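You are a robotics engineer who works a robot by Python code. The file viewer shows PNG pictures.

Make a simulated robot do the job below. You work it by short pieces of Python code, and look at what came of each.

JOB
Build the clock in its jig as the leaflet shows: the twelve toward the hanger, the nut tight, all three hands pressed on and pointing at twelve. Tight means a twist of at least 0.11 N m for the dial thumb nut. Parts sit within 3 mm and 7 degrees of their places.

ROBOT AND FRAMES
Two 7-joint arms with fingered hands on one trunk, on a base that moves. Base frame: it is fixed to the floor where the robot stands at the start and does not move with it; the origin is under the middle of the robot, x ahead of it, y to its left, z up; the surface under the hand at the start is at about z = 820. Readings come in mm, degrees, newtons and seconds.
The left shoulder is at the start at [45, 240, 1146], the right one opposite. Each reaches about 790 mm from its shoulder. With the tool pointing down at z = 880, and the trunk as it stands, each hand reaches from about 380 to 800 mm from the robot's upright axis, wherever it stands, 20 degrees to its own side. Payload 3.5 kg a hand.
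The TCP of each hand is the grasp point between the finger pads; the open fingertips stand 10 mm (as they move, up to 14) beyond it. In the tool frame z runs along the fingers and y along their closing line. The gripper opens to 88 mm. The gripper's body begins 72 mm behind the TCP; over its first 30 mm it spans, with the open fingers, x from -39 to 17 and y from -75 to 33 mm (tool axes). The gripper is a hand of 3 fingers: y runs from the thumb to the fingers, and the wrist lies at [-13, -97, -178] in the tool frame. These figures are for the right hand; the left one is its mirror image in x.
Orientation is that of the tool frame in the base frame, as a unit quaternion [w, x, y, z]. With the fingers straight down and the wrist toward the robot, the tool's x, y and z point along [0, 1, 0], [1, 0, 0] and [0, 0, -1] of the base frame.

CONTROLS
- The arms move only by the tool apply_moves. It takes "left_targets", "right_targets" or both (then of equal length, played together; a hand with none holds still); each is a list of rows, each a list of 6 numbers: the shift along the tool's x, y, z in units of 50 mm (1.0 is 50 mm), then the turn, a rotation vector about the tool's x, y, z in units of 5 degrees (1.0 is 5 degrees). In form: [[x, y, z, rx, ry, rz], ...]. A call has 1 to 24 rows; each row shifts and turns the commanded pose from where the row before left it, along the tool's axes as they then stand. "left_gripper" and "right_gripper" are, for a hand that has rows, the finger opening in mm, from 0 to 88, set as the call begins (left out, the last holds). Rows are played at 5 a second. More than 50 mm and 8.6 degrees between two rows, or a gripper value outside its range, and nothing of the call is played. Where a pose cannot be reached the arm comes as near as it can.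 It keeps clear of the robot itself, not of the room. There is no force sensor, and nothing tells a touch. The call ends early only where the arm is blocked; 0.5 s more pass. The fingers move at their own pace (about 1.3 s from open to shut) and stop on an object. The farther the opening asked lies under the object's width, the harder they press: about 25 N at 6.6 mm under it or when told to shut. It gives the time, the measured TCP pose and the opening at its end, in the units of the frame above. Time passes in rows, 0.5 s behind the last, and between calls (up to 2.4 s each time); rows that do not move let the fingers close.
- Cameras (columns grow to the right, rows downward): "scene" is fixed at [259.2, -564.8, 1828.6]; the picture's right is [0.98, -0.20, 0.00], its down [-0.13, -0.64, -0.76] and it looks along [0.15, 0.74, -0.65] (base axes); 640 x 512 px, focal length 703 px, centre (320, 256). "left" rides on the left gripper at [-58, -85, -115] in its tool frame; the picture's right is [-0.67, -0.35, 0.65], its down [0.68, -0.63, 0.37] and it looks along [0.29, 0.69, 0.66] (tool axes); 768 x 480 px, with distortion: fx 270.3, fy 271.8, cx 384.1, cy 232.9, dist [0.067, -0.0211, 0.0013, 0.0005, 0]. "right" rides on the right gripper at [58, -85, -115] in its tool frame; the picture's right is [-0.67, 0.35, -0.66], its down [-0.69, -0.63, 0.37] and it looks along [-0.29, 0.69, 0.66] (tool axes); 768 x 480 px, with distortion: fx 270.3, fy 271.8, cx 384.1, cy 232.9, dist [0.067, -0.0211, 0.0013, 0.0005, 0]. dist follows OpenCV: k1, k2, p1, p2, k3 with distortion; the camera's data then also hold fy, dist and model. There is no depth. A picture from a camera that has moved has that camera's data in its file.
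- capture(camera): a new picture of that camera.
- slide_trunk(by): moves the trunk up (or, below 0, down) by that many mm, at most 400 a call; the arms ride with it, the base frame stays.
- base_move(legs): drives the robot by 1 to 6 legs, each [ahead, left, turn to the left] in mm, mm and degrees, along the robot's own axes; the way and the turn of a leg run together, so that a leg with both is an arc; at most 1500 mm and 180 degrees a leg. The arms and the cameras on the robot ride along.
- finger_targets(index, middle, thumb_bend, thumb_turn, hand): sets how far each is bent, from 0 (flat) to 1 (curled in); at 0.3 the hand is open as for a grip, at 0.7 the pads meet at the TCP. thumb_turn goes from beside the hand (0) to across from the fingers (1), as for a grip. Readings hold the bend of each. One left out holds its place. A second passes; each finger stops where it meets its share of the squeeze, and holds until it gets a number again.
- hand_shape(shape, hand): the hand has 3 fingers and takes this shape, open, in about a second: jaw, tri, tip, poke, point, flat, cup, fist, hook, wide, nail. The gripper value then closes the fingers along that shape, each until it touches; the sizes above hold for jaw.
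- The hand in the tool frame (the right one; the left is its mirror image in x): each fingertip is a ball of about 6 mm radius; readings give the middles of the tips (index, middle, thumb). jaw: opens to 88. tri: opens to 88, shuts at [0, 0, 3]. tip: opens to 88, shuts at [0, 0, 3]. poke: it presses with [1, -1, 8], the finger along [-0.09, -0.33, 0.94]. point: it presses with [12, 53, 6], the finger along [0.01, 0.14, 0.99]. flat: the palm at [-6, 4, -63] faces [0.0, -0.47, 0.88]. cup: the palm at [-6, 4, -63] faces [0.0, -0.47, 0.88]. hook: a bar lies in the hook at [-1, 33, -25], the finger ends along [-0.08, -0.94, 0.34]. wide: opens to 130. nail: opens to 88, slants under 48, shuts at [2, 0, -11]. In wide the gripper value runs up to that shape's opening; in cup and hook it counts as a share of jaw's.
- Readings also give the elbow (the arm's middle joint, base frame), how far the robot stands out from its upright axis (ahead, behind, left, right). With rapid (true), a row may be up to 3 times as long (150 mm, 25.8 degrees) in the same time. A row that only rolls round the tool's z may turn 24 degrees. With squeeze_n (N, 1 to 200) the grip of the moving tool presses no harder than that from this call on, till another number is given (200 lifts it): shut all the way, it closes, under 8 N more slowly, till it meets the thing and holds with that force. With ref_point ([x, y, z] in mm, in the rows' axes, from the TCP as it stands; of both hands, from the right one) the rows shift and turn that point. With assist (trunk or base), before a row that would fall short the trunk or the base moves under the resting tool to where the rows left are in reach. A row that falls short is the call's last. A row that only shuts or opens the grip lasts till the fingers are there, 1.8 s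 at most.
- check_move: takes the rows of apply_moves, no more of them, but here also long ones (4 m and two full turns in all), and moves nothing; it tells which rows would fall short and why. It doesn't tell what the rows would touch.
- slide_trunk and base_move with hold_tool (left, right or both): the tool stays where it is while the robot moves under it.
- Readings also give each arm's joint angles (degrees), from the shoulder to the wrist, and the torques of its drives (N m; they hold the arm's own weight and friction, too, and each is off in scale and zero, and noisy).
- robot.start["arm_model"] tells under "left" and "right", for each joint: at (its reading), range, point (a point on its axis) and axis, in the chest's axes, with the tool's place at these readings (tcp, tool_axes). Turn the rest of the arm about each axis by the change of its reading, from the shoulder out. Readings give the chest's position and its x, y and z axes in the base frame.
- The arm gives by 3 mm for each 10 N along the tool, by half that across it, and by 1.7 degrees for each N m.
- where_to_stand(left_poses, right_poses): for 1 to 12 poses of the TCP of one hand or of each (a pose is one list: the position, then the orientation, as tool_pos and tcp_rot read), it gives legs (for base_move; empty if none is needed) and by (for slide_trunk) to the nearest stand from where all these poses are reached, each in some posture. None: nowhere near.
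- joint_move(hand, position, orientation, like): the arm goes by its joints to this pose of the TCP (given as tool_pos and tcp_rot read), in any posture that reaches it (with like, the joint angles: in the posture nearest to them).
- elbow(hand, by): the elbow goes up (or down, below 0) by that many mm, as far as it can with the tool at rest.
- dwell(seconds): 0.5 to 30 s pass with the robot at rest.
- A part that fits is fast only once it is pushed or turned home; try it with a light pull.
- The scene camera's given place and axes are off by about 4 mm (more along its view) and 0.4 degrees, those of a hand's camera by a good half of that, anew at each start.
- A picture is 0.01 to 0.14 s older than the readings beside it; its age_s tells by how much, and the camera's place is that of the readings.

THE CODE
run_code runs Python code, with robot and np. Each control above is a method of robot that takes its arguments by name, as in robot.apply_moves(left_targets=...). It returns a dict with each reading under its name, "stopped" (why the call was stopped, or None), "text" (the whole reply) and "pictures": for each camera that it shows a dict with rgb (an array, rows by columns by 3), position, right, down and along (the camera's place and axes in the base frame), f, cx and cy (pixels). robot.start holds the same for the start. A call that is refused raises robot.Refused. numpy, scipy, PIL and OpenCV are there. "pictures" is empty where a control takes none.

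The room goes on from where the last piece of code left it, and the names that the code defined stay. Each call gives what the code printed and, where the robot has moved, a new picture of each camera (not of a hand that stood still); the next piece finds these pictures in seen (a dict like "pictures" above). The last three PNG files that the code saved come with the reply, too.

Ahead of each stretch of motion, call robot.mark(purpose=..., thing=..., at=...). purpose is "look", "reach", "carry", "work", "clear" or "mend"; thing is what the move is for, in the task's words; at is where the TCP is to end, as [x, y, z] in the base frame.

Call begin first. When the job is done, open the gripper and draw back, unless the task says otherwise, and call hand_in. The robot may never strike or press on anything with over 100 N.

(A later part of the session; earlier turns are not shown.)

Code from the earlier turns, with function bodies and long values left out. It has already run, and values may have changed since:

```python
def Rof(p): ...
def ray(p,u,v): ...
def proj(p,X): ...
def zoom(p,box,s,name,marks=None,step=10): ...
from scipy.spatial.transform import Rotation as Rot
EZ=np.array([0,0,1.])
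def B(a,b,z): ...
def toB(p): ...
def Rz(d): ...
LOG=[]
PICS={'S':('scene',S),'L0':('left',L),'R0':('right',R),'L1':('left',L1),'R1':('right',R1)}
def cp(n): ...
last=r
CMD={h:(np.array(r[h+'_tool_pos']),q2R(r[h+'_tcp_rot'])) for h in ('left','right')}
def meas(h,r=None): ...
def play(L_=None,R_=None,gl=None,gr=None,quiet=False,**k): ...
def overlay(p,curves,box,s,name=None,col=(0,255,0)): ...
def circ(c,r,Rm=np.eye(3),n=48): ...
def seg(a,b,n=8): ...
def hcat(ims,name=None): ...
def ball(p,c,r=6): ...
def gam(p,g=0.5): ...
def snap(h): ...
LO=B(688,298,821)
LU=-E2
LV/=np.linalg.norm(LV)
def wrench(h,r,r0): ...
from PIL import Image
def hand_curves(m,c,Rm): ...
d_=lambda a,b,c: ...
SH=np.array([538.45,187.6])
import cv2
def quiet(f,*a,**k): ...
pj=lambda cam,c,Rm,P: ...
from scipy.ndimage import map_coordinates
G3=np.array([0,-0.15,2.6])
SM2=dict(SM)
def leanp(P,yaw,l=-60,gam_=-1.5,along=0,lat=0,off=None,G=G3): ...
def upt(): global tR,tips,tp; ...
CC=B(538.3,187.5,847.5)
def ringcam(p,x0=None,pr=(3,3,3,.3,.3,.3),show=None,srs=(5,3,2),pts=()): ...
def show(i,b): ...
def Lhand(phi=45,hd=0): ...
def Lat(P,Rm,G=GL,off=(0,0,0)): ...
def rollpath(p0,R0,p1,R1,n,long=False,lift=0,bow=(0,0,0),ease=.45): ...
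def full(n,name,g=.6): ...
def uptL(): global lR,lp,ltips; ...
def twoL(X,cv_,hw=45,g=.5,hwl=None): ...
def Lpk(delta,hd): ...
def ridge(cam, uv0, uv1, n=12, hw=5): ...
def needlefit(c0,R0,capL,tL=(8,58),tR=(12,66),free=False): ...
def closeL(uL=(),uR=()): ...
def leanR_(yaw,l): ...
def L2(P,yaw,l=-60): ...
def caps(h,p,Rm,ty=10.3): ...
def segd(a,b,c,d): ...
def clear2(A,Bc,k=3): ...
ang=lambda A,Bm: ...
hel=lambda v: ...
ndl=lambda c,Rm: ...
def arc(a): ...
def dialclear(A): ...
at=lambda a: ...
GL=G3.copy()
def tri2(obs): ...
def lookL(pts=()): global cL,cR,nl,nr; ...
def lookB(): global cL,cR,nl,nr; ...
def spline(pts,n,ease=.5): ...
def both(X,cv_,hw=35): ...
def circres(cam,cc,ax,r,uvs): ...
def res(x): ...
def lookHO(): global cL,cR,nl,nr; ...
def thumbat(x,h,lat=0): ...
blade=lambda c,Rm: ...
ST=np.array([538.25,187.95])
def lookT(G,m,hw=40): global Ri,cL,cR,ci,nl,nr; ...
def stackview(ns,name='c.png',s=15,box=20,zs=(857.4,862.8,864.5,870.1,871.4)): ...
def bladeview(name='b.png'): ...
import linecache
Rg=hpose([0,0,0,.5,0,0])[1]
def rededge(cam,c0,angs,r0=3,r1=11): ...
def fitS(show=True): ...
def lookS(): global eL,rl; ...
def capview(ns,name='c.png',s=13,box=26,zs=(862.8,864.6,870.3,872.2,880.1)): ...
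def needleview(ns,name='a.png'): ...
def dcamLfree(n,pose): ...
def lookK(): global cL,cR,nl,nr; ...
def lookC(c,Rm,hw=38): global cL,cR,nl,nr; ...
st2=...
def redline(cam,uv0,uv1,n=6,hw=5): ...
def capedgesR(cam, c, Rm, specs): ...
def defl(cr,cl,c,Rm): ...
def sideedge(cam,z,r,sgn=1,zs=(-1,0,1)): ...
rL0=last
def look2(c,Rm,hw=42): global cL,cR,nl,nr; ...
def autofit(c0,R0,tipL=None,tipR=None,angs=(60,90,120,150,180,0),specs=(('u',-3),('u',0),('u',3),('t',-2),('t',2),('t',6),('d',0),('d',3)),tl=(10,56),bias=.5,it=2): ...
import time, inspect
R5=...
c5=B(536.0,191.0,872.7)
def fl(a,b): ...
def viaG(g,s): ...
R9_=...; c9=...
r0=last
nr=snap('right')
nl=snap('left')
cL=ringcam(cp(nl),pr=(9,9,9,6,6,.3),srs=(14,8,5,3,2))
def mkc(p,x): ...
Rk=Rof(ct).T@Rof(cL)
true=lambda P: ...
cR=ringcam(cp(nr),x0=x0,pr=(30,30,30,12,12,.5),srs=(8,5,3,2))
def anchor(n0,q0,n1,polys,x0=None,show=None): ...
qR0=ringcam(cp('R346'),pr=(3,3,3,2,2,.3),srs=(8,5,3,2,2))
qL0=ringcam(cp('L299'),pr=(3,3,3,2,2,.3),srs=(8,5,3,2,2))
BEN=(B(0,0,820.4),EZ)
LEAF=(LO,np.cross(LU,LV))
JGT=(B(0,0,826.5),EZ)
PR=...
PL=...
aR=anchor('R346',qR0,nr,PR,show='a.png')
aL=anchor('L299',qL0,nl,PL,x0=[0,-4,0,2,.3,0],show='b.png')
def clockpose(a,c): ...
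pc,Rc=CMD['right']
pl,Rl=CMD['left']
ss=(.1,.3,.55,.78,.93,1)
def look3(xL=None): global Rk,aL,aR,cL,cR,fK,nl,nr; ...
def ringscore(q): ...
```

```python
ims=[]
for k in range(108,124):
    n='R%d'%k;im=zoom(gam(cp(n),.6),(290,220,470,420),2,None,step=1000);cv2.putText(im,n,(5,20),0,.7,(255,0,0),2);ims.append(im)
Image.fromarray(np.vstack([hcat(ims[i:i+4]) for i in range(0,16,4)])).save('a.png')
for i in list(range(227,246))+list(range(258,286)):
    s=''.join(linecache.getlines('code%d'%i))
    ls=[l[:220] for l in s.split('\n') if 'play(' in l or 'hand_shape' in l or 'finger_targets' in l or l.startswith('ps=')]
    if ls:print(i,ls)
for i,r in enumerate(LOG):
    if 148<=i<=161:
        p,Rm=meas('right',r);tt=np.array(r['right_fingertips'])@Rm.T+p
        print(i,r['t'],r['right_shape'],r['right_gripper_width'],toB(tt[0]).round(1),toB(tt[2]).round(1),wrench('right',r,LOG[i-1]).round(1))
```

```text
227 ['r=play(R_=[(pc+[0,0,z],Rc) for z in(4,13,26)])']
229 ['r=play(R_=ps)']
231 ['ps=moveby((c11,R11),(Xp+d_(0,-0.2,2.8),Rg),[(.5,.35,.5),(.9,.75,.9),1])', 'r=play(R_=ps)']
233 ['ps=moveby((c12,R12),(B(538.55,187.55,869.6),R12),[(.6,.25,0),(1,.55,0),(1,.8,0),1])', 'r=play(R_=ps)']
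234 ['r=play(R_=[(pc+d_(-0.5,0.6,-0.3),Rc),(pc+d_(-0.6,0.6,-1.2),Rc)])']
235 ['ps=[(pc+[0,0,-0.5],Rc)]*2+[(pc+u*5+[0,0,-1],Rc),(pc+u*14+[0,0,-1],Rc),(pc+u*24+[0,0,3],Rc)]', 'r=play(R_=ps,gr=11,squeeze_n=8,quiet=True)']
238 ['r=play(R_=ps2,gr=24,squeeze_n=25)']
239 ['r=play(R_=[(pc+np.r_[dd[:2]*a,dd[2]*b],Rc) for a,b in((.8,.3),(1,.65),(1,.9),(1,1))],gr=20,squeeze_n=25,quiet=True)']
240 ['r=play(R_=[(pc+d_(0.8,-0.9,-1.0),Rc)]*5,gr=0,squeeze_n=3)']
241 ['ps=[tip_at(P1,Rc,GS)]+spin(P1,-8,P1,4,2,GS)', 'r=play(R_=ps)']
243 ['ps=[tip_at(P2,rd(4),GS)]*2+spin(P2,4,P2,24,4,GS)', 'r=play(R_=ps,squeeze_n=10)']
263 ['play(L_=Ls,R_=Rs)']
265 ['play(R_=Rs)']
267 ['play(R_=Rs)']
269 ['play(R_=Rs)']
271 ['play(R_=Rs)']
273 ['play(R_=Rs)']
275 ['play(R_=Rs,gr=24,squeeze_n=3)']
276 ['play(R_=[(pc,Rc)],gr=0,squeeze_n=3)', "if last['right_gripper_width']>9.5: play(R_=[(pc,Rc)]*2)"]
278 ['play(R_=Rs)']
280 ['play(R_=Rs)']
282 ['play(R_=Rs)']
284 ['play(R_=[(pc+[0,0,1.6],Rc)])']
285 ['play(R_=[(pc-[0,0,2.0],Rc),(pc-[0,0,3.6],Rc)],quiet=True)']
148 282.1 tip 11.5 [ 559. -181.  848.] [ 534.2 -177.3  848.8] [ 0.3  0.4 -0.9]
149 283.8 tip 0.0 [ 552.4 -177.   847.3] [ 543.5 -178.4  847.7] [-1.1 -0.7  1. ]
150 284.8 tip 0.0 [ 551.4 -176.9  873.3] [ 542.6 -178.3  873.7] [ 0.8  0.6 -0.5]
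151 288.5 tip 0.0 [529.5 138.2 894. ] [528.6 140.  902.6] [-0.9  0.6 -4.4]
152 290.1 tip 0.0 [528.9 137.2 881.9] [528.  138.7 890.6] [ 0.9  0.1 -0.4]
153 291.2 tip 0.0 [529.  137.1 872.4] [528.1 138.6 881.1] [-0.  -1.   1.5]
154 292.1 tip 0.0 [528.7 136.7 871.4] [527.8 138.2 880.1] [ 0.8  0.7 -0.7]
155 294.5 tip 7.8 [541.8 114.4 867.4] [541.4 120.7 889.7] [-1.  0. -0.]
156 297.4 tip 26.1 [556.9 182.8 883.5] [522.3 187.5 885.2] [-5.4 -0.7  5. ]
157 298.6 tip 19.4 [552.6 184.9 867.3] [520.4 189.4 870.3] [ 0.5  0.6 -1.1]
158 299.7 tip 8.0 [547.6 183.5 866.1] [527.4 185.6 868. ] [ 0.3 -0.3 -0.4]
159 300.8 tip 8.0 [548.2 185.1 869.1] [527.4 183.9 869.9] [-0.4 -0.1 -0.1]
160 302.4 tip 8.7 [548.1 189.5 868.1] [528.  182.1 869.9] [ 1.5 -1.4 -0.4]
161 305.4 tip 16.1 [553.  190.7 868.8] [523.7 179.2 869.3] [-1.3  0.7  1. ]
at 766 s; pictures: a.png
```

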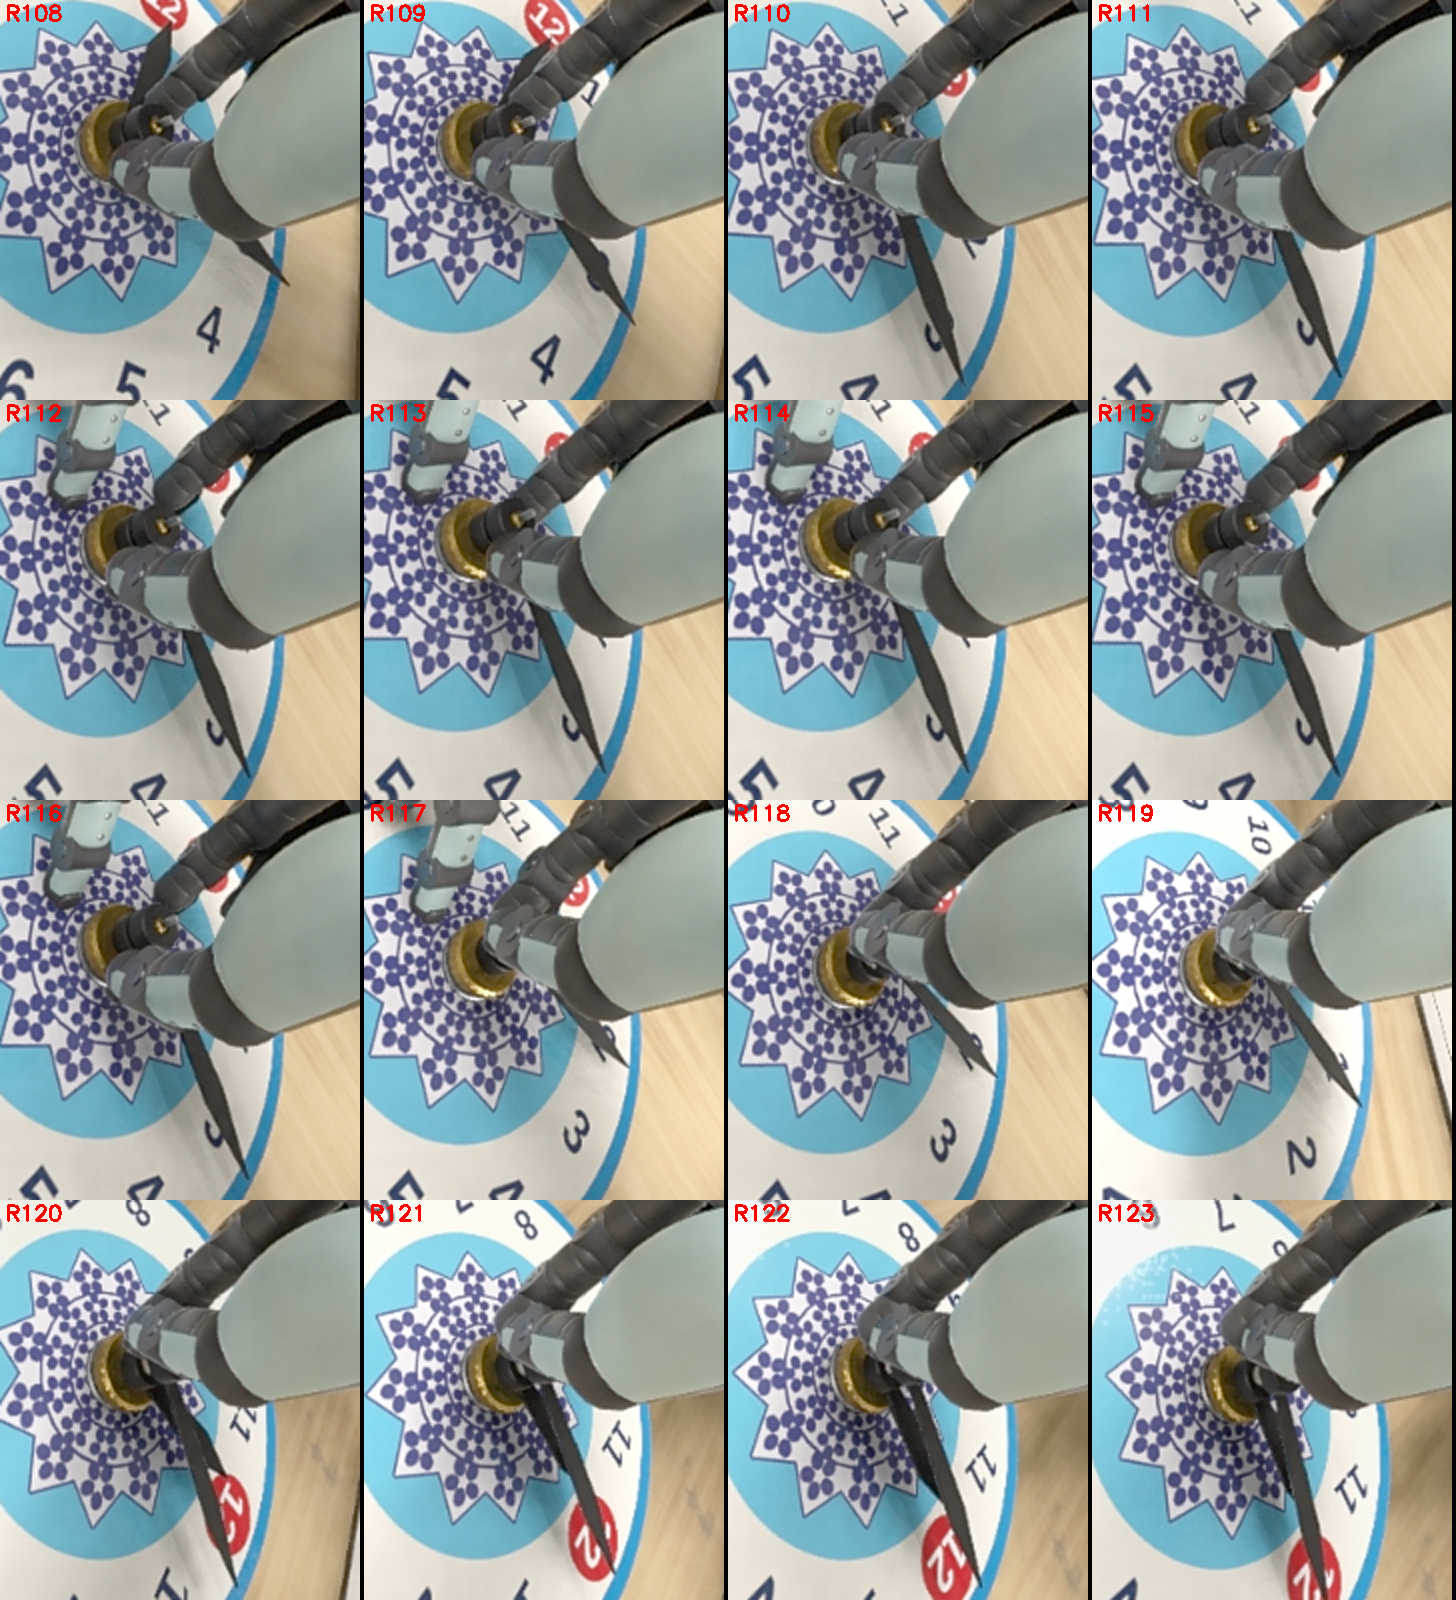

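```python
pc,Rc=CMD['right'];pl,Rl=CMD['left']
ss=(.12,.35,.6,.85,1)
play(R_=[(pc+d_(-3.2,-5,-7.5)*s,Rc) for s in ss],L_=[(pl+d_(-1.3,-2.3,-6.5)*s,Rl) for s in ss],quiet=True)
pc,Rc=CMD['right'];OL=np.array([.2,-1.2,2.0]);tg=leanp((524,190.3,876.8),96,gam_=-1.5);g0=pc+Rc@G3;g1=tg[0]+tg[1]@G3
play(R_=[viaG(g0+d_(-2.5,0,-.3),0),viaG(g0+(g1-g0)*.5+d_(-2.5,0,-.5),.3),viaG(g0+(g1-g0)*.85+d_(-1,0,0),.7),viaG(g1,1)],gr=20)
look3()
```

```text
t 770.4 chest [23.1, 126.3, 1149.0]
right [411.3 371.  877.7] B [520.99 188.09 877.7 ] err [-0.55 -1.18 -2.4 ] rot err [ 0.32  0.23 -0.13] w 20.2 
   q [73.5, 33.1, -88.9, 113.5, 8.0, -58.4, 34.5] el [449.2, -37.4, 1053.9] tips [[0.4, 15.9, 3.2], [-7.3, -2.9, -40.8], [-0.1, -15.9, 2.9]]
anchor [ 0.47 -0.68 -0.07  1.13  0.27 -0.04] n 127 inl 104 med 0.25
tilt [-0. -0. -0.] [('centre', [0.9, 1.0, -0.0]), ('mov-', [0.9, 1.0, -0.0]), ('mov+', [0.9, 1.0, -0.0]), ('posts', [0.9, 1.0, -0.1]), ('cap', [0.9, 1.0, -0.0])]
ringcam [ 0.35 -0.32 -3.73  0.66  0.26 -0.  ] n 211 mad 0.29 sd [0.82 1.15 0.12]
tilt [-0.1 -0.  -0. ] [('centre', [-0.8, 1.5, 0.9]), ('mov-', [-0.8, 1.4, 0.9]), ('mov+', [-0.8, 1.4, 0.8]), ('posts', [-0.8, 1.5, 0.8]), ('cap', [-0.8, 1.5, 0.9])]
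R350 L303 idx [522.47 204.48 875.51] thumb [525.81 172.87 874.67] G3 [523.85 188.48 875.44] cmd-true [0.35 0.62 3.36] [[0.4, 15.9, 3.2], [-7.3, -2.9, -40.8], [-0.1, -15.9, 2.9]] 20.2
L idx [557.73 208.29 855.92] thumb [548.97 210.3  851.53] GL [554.87 210.53 850.9 ] cmd-true [ 1.53  1.13 -1.13] [[-2.9, -5.2, 0.5], [6.6, -3.0, -43.9], [5.9, -0.8, 2.3]] 0.0
F right [ 2.5  1.9 -1.4] F left [-0.8  2.3  9.4]
at 771 s; pictures: scene, right, left, c.png
```

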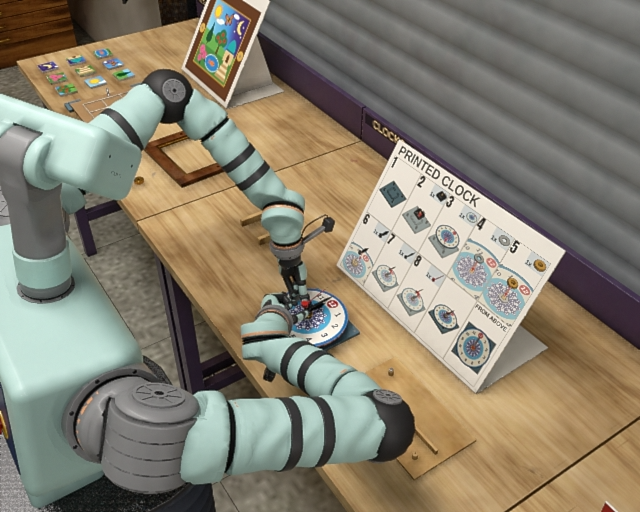

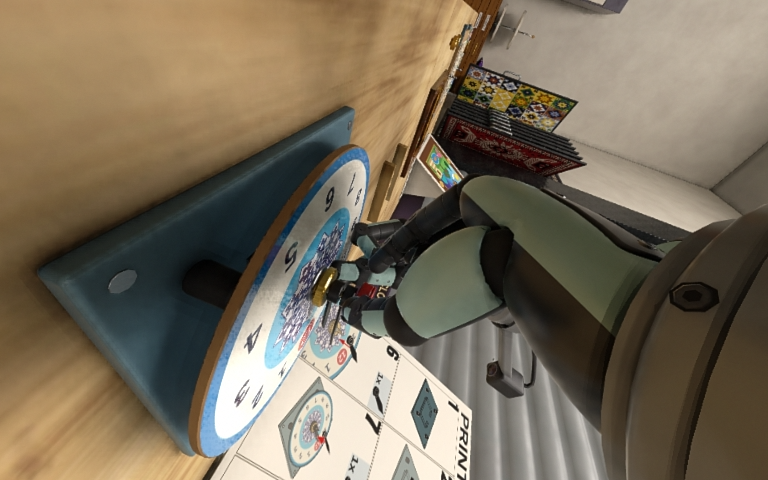

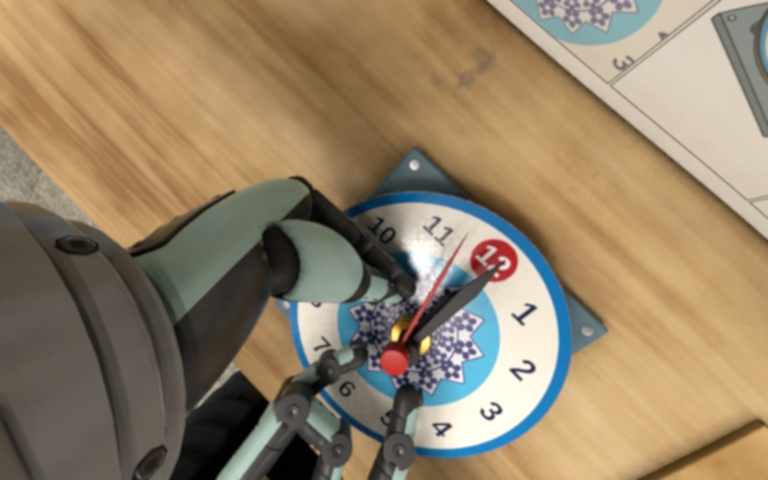

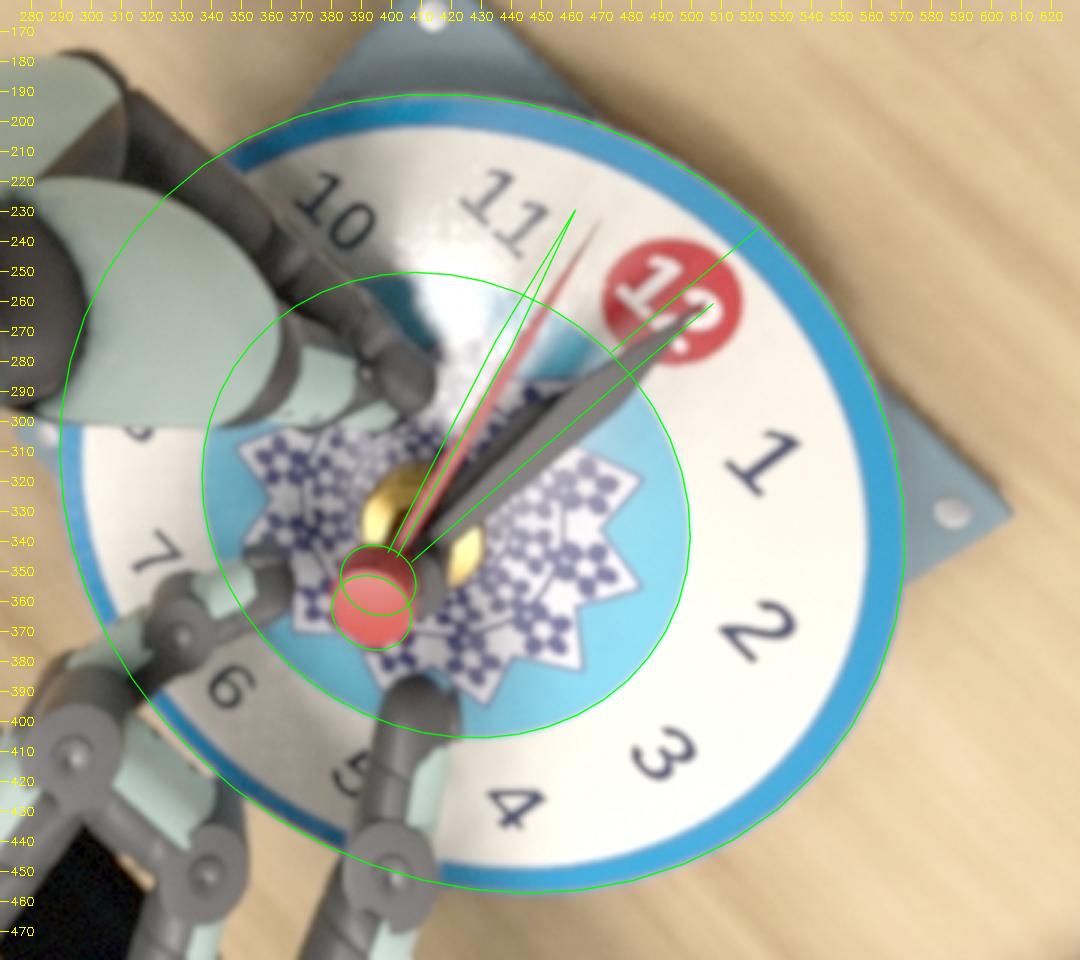

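```python
ims=[];ims2=[]
for k in range(10):
    n=snap('left');c=dict(cL);c['rgb']=cp(n)['rgb']
    rl_=redline(c,pj(c,c9,Rz(-3)@R9_,[30,0,.94]),pj(c,c9,Rz(-3)@R9_,[56,0,.94]),3,hw=8)
    o,d=ray(c,*rl_[-1]);P=toB(o+d*(874-o[2])/d[2]);e=rededge(c,pj(c,c9,R9_,[0,0,7.9]),(0,60,90,120,180),r0=7,r1=19)
    print(n,'heading %.1f'%np.degrees(np.arctan2(P[1]-191.5,P[0]-536)),e.mean(0).round(2),PICS[n][1].get('age_s'))
    ims.append(zoom(gam(c,.6),(375,225,480,380),3,None,step=1000))
for k in range(5):
    n=snap('right');ims2.append(zoom(gam(cp(n),.45),(335,265,390,325),6,None,step=1000))
Image.fromarray(np.vstack([hcat(ims[:5]),hcat(ims[5:])])).save('a.png');Image.fromarray(hcat(ims2)).save('b.png')
```

```text
L304 heading 17.4 [393.6  370.26] 0.028
L305 heading 16.3 [393.64 370.2 ] 0.02
L306 heading 15.5 [393.66 370.15] 0.032
L307 heading 19.0 [393.56 370.46] 0.034
L308 heading 18.6 [393.59 370.37] 0.037
L309 heading 16.8 [393.66 370.26] 0.019
L310 heading 15.8 [393.71 370.23] 0.021
L311 heading 15.5 [393.75 370.19] 0.023
L312 heading 18.8 [393.65 370.41] 0.019
L313 heading 17.7 [393.68 370.33] 0.021
at 776 s; pictures: a.png, b.png
```

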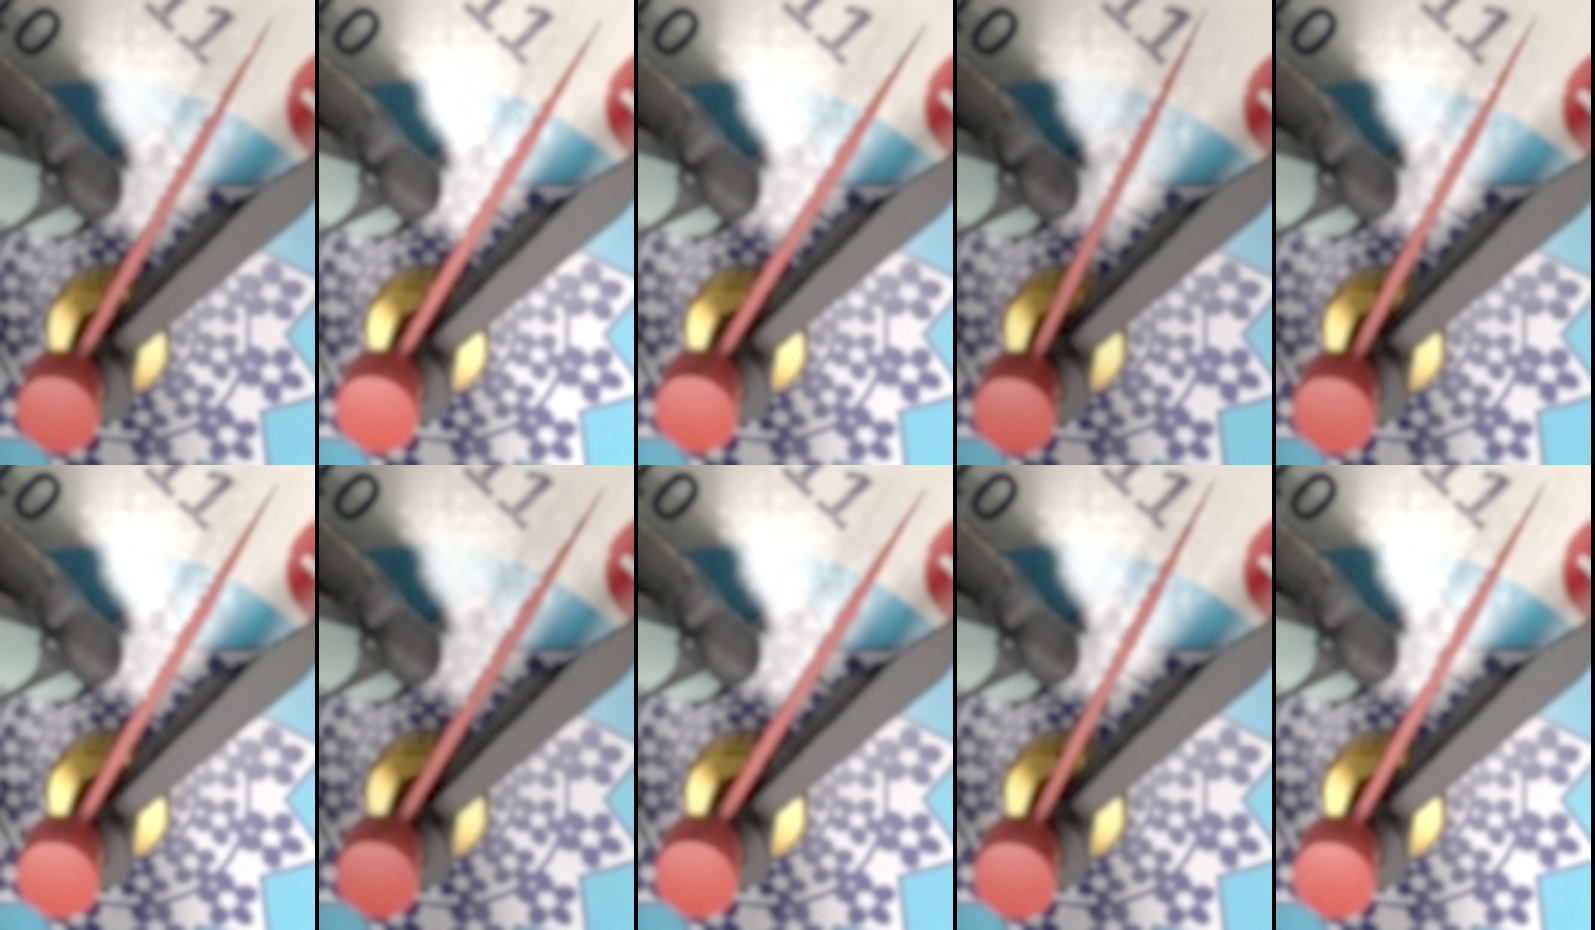

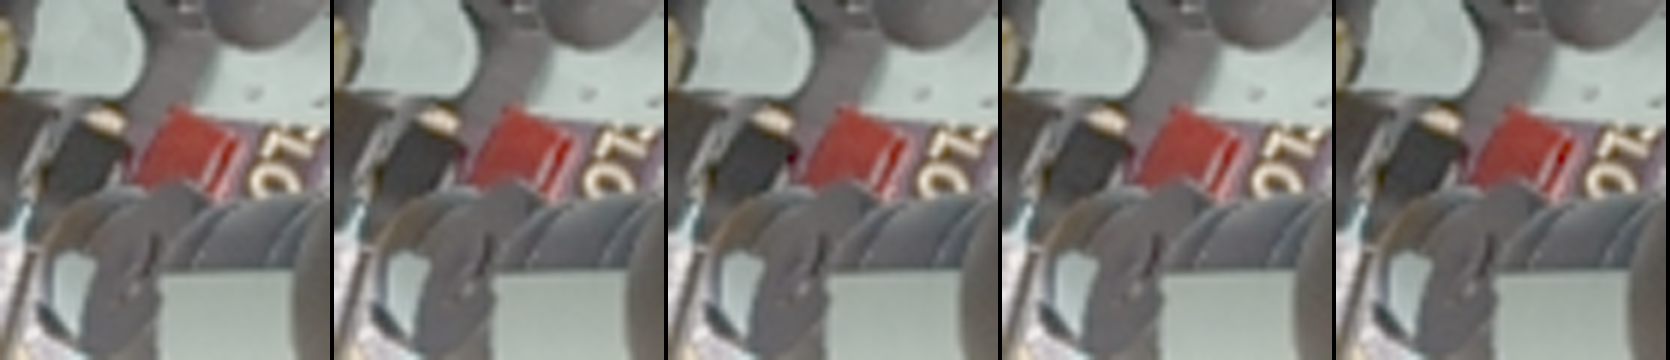

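```python
out=[]
for k in range(45):
    t0=time.time();o_=robot.capture(camera='left');pic=o_['pictures']['left'];c=dict(cL);c['rgb']=pic['rgb']
    if k==0:print({a:(b if a!='pictures' else list(pic.keys())) for a,b in o_.items()})
    rl_=redline(c,pj(c,c9,Rz(-2)@R9_,[30,0,.94]),pj(c,c9,Rz(-2)@R9_,[56,0,.94]),3,hw=9)
    o,d=ray(c,*rl_[-1]);P=toB(o+d*(874-o[2])/d[2]);e=rededge(c,pj(c,c9,R9_,[0,0,7.9]),(0,180,90),r0=7,r1=19)
    out.append((np.degrees(np.arctan2(P[1]-191.5,P[0]-536)),(e[0,0]+e[1,0])/2,e[2,1],pic.get('age_s')))
print(np.array(out).round(2).tolist());print(o_['text'])
```

```text
{'stopped': None, 'text': 'taken', 'taken': '', 'pictures': ['position', 'right', 'down', 'along', 'f', 'cx', 'cy', 'fy', 'dist', 'model', 'age_s', 'rgb']}
[[18.05, 394.26, 375.7, 0.04], [16.81, 394.28, 375.54, 0.03], [15.41, 394.38, 375.43, 0.02], [19.88, 394.18, 375.92, 0.02], [16.92, 394.3, 375.49, 0.04], [15.8, 394.4, 375.45, 0.02], [16.9, 394.34, 375.63, 0.03], [18.7, 394.24, 375.83, 0.02], [16.74, 394.41, 375.58, 0.02], [15.81, 394.48, 375.49, 0.02], [15.56, 394.48, 375.47, 0.02], [19.85, 394.24, 375.95, 0.02], [16.91, 394.46, 375.56, 0.04], [15.93, 394.46, 375.5, 0.02], [15.31, 394.63, 375.53, 0.02], [18.87, 394.31, 376.02, 0.01], [17.75, 394.48, 375.74, 0.04], [16.62, 394.53, 375.6, 0.03], [15.73, 394.65, 375.52, 0.02], [15.51, 394.65, 375.59, 0.04], [19.65, 394.44, 376.02, 0.02], [17.39, 394.54, 375.81, 0.05], [16.31, 394.65, 375.6, 0.02], [15.16, 394.73, 375.51, 0.04], [16.9, 394.64, 375.8, 0.02], [18.3, 394.6, 375.87, 0.04], [17.0, 394.71, 375.77, 0.04], [15.97, 394.82, 375.59, 0.04], [15.24, 394.81, 375.53, 0.03], [18.04, 394.67, 376.06, 0.02], [17.75, 394.72, 375.86, 0.03], [15.97, 394.86, 375.69, 0.05], [15.21, 394.88, 375.63, 0.03], [18.0, 394.75, 375.98, 0.04],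 [18.56, 394.75, 375.99, 0.04], [17.26, 394.87, 375.78, 0.03], [15.58, 394.97, 375.67, 0.04], [15.0, 395.02, 375.62, 0.04], [17.33, 394.91, 375.93, 0.02], [17.16, 394.93, 375.8, 0.05], [16.04, 394.94, 375.74, 0.02], [14.92, 395.01, 375.66, 0.04], [17.34, 394.98, 376.0, 0.03], [18.62, 394.88, 376.04, 0.02], [16.6, 394.99, 375.8, 0.04]]
taken
at 789 s; pictures: none, as the robot has not moved
```

```python
pc,Rc=CMD['right'];pl,Rl=CMD['left']
pr_=pc+d_(12.0,2.6,.9);pL1=pl+d_(24,11,19)
obs=st2+ndl(c9,Rz(2)@R9_)+[('hour',B(*SH,858.3)+d_(7,0,0),B(*SH,858.3)+d_(45,0,0),4.5)]
psL=[(pl+d_(*v),Rl) for v in ((0,.5,3),(2,3,7),(8,7,12),(15,10,16),(21,11,18.4),(24,11,19))]
psR=[(pc+(pr_-pc)*np.array([s,s,s]),Rc) for s in (.05,.25,.52,.78,.94,1)]
for (p_,R_),(q_,Q_) in zip(psL,psR):
    Bl=caps('left',p_-d_(1.5,.5,.5),R_,4);print(clear2(Bl,obs,2),'|',clear2(Bl,caps('right',q_-d_(*OL),Q_,16),1))
robot.mark(purpose='mend',thing='second hand (stuck askew), turn its needle to twelve',at=[float(v) for v in pL1])
play(R_=psR,L_=psL)
look2(c9,R9_)
def lookN():Image.fromarray(overlay(gam(cL,.6),hand_curves(SM2,c9,R9_)[:3]+[ball(cL,ltips[k],5.5) for k in (0,2)]+[seg(B(*ST,865.4),B(*ST,865.4)+Rg[:,0]*66)],(320,230,520,440),5)).save('c.png')
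lookN()
```

```text
t2-needle 4.9 tt-needle 7.4 | t1-it 17.8
t2-needle 5.5 tt-needle 7.5 | t2-it 18.5
t2-needle 6.8 tt-needle 7.8 | t2-it 21.8
tt-needle 7.2 t2-needle 8.0 | t2-it 26.2
tt-needle 5.4 t2-needle 7.8 | t2-it 30.4
tt-needle 4.2 t2-needle 7.2 | t2-it 32.6
t 791.8 chest [24.9, 127.2, 1148.5]
left [450.5 425.3 868.7] B [577.8  223.56 868.7 ] err [-2.01 -1.95 -1.8 ] rot err [ 0.1  -0.14 -0.29] w 0.0 
   q [113.6, 44.6, -128.6, 91.8, -66.0, 46.0, -58.6] el [210.5, 546.4, 1253.8] tips [[-3.3, -8.5, -1.1], [7.2, -3.1, -43.0], [5.0, 4.6, -1.3]]
right [421.8 377.1 880.1] B [533.02 189.77 880.1 ] err [-0.18 -2.03 -0.9 ] rot err [ 0.31  0.06 -0.02] w 20.3 
   q [74.4, 32.8, -88.5, 111.6, 8.3, -56.4, 33.8] el [451.3, -32.4, 1056.7] tips [[0.4, 15.9, 3.2], [-7.3, -2.9, -40.8], [-0.1, -15.9, 2.9]]
ringcam [-0.43  1.75 -0.68  0.01  0.02  0.04] n 225 mad 0.35 sd [0.47 0.62 0.1 ]
R356 L314 idx [534.16 208.05 877.61] thumb [537.54 176.43 877.17] G3 [535.55 192.04 877.74] cmd-true [ 0.65 -0.34  1.96] [[0.4, 15.9, 3.2], [-7.3, -2.9, -40.8], [-0.1, -15.9, 2.9]] 20.3
ringcam [-0.56  0.19  0.74  0.62  0.07 -0.01] n 236 mad 0.87 sd [0.57 0.65 0.46]
L idx [581.16 217.6  875.68] thumb [572.99 227.11 866.54] GL [577.94 220.96 867.15] cmd-true [2.46 1.7  1.62] [[-3.3, -8.5, -1.1], [7.2, -3.1, -43.0], [5.0, 4.6, -1.3]] 0.0
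F right [ 1.6  1.5 -0.8] F left [-0.2 -0.4  0.1]
at 792 s; pictures: scene, right, left, a.png, b.png, c.png
```

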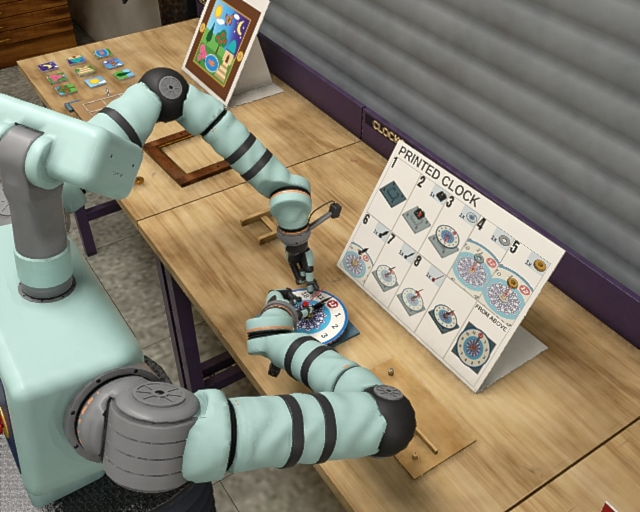

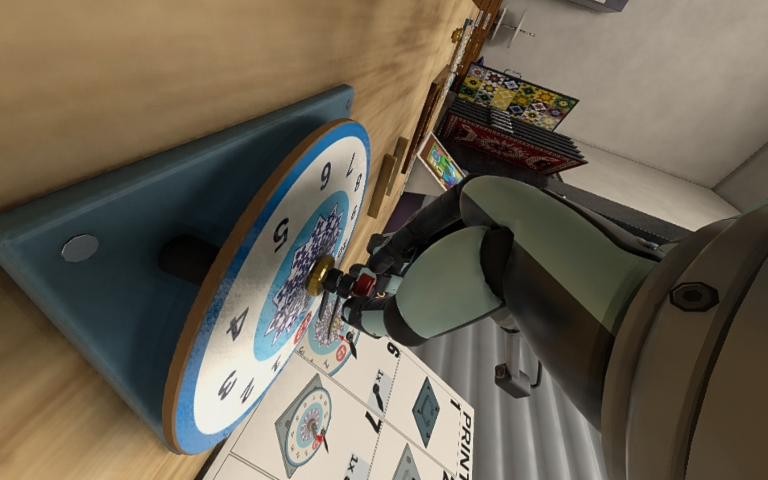

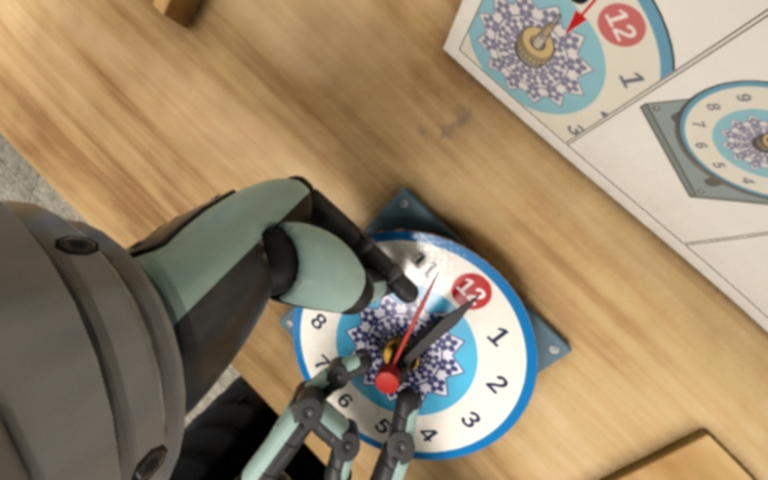

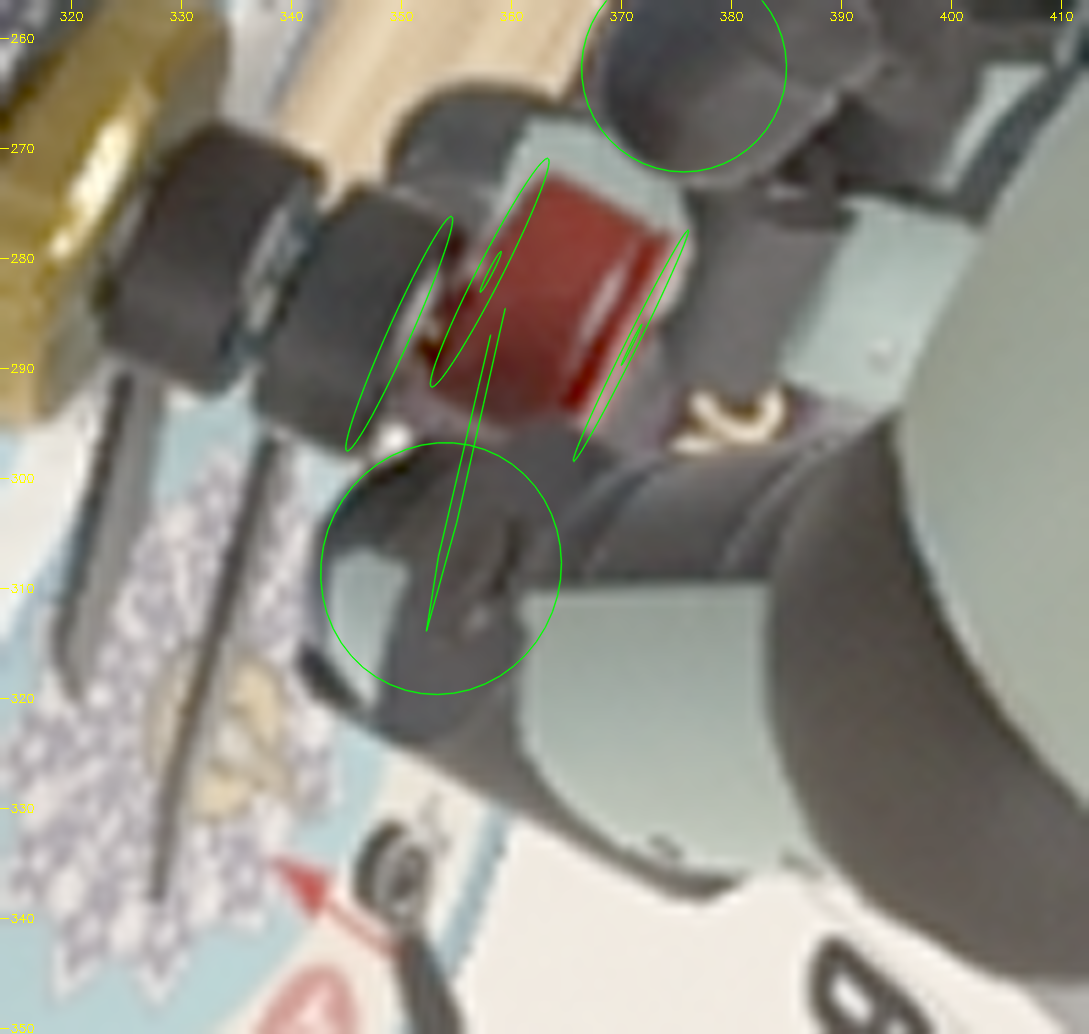

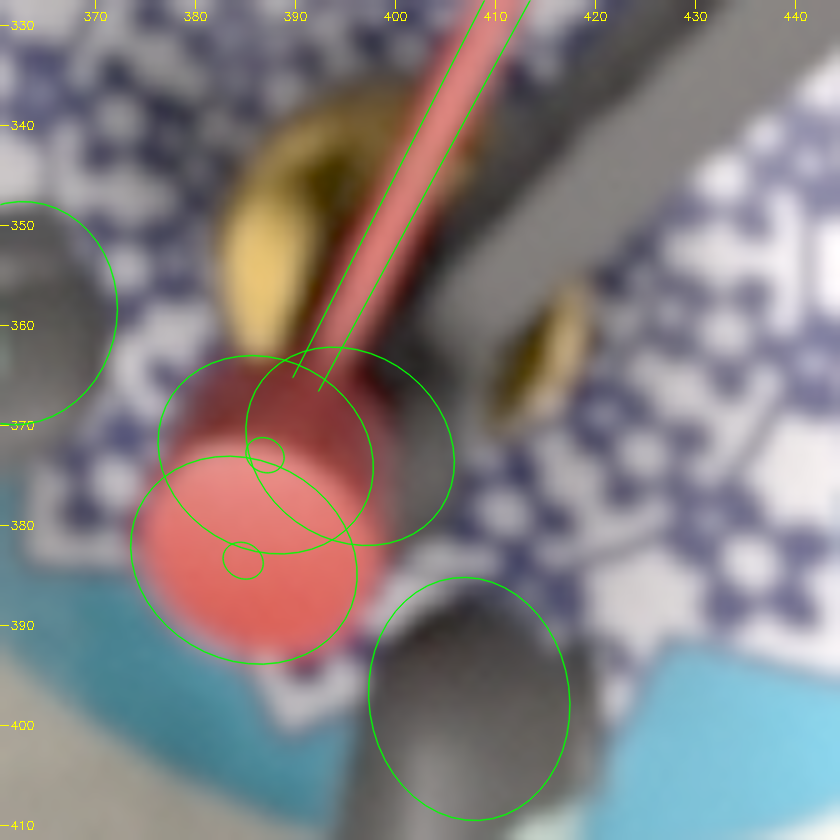

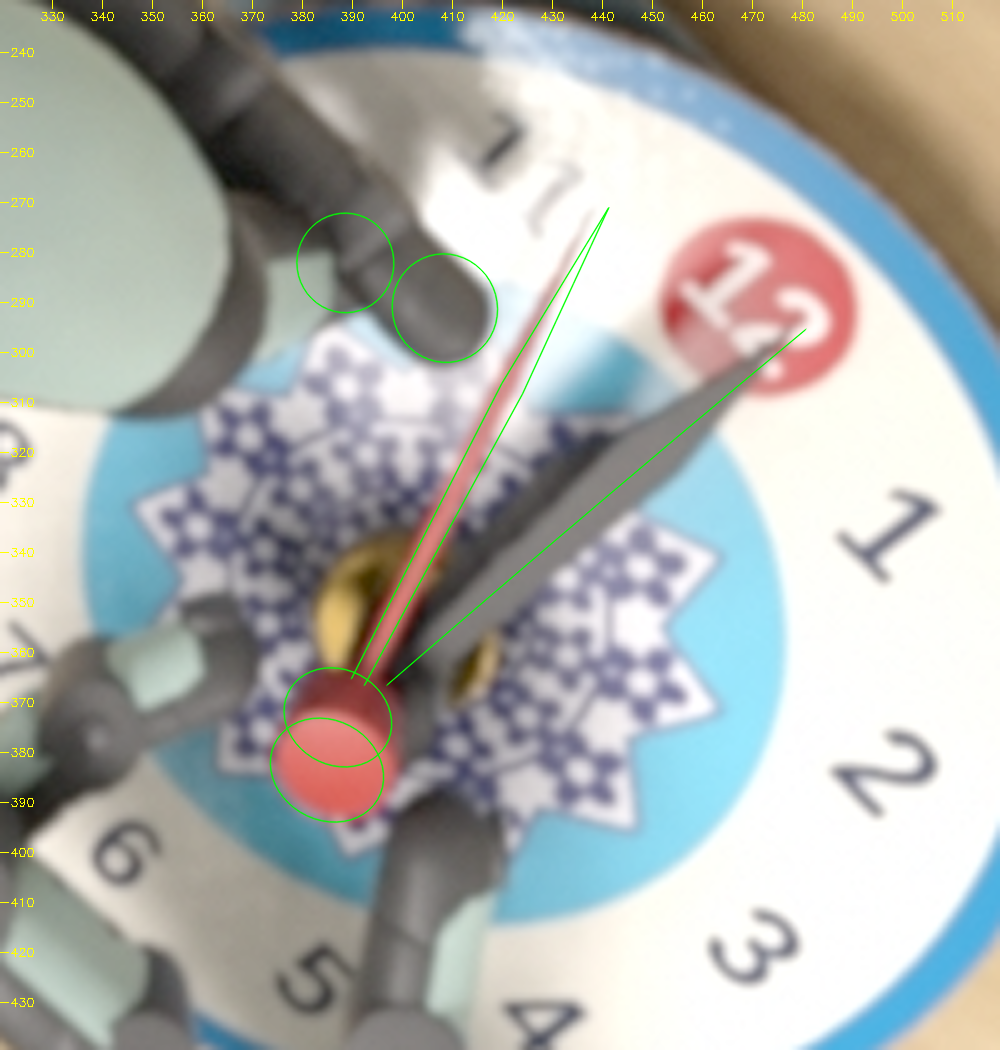

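```python
pc,Rc=CMD['right'];pl,Rl=CMD['left'];r0=last;rL0=last
play(R_=[(pc+d_(.5,-.8,-.8),Rc)]*4,gr=0,squeeze_n=6,quiet=True)
pc,Rc=CMD['right']
play(L_=[(pl+d_(*v),Rl) for v in ((.2,-.8,-1.2),(.6,-2.5,-1.8),(1.1,-4.5,-1.8),(1.6,-6.5,-1.8),(2,-8.5,-1.8),(2.3,-10,-1.8))],R_=[(pc+d_(0,0,-z),Rc) for z in (.3,.7,1.1,1.5)])
look2(c5,R5);lookN()
```

```text
t 795.8 chest [24.5, 126.7, 1148.5]
left [456.9 416.9 864.8] B [580.55 213.36 864.8 ] err [-1.52 -1.96 -3.9 ] rot err [ 0.09 -0.08 -0.43] w 0.0 
   q [112.9, 42.8, -127.9, 90.1, -65.8, 46.4, -58.3] el [219.1, 541.1, 1252.5] tips [[-4.4, -8.3, -2.3], [7.5, 1.0, -41.5], [6.1, 7.9, -1.3]]
right [421.  376.4 879.7] B [532.01 189.43 879.7 ] err [-1.75 -2.17  1.  ] rot err [ 0.31  0.06 -0.02] w 9.0 
   q [74.3, 32.7, -88.5, 111.5, 8.2, -56.5, 33.8] el [449.5, -34.1, 1053.7] tips [[0.7, 10.4, 2.8], [-7.4, -3.1, -49.3], [-1.1, -10.6, 1.9]]
ringcam [ 0.8   0.87  2.72 -0.91  2.27  0.01] n 228 mad 0.35 sd [0.46 0.61 0.1 ]
R357 L315 idx [535.28 202.33 874.71] thumb [537.66 181.4  875.94] G3 [536.58 191.84 875.02] cmd-true [ 0.12 -0.94  2.38] [[0.7, 10.4, 2.8], [-7.4, -3.1, -49.3], [-1.1, -10.6, 1.9]] 9.0
ringcam [ 7.22 -0.41 -6.08 -0.34  2.33  0.03] n 248 mad 1.05 sd [0.47 0.67 0.47]
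L idx [587.04 208.49 868.69] thumb [576.15 219.38 857.  ] GL [582.31 210.87 859.65] cmd-true [0.39 1.78 7.31] [[-4.4, -8.3, -2.3], [7.5, 1.0, -41.5], [6.1, 7.9, -1.3]] 0.0
F right [-2.8 -3.   4.1] F left [-0.3  0.5 -5.1]
at 796 s; pictures: scene, right, left, a.png, b.png, c.png
```

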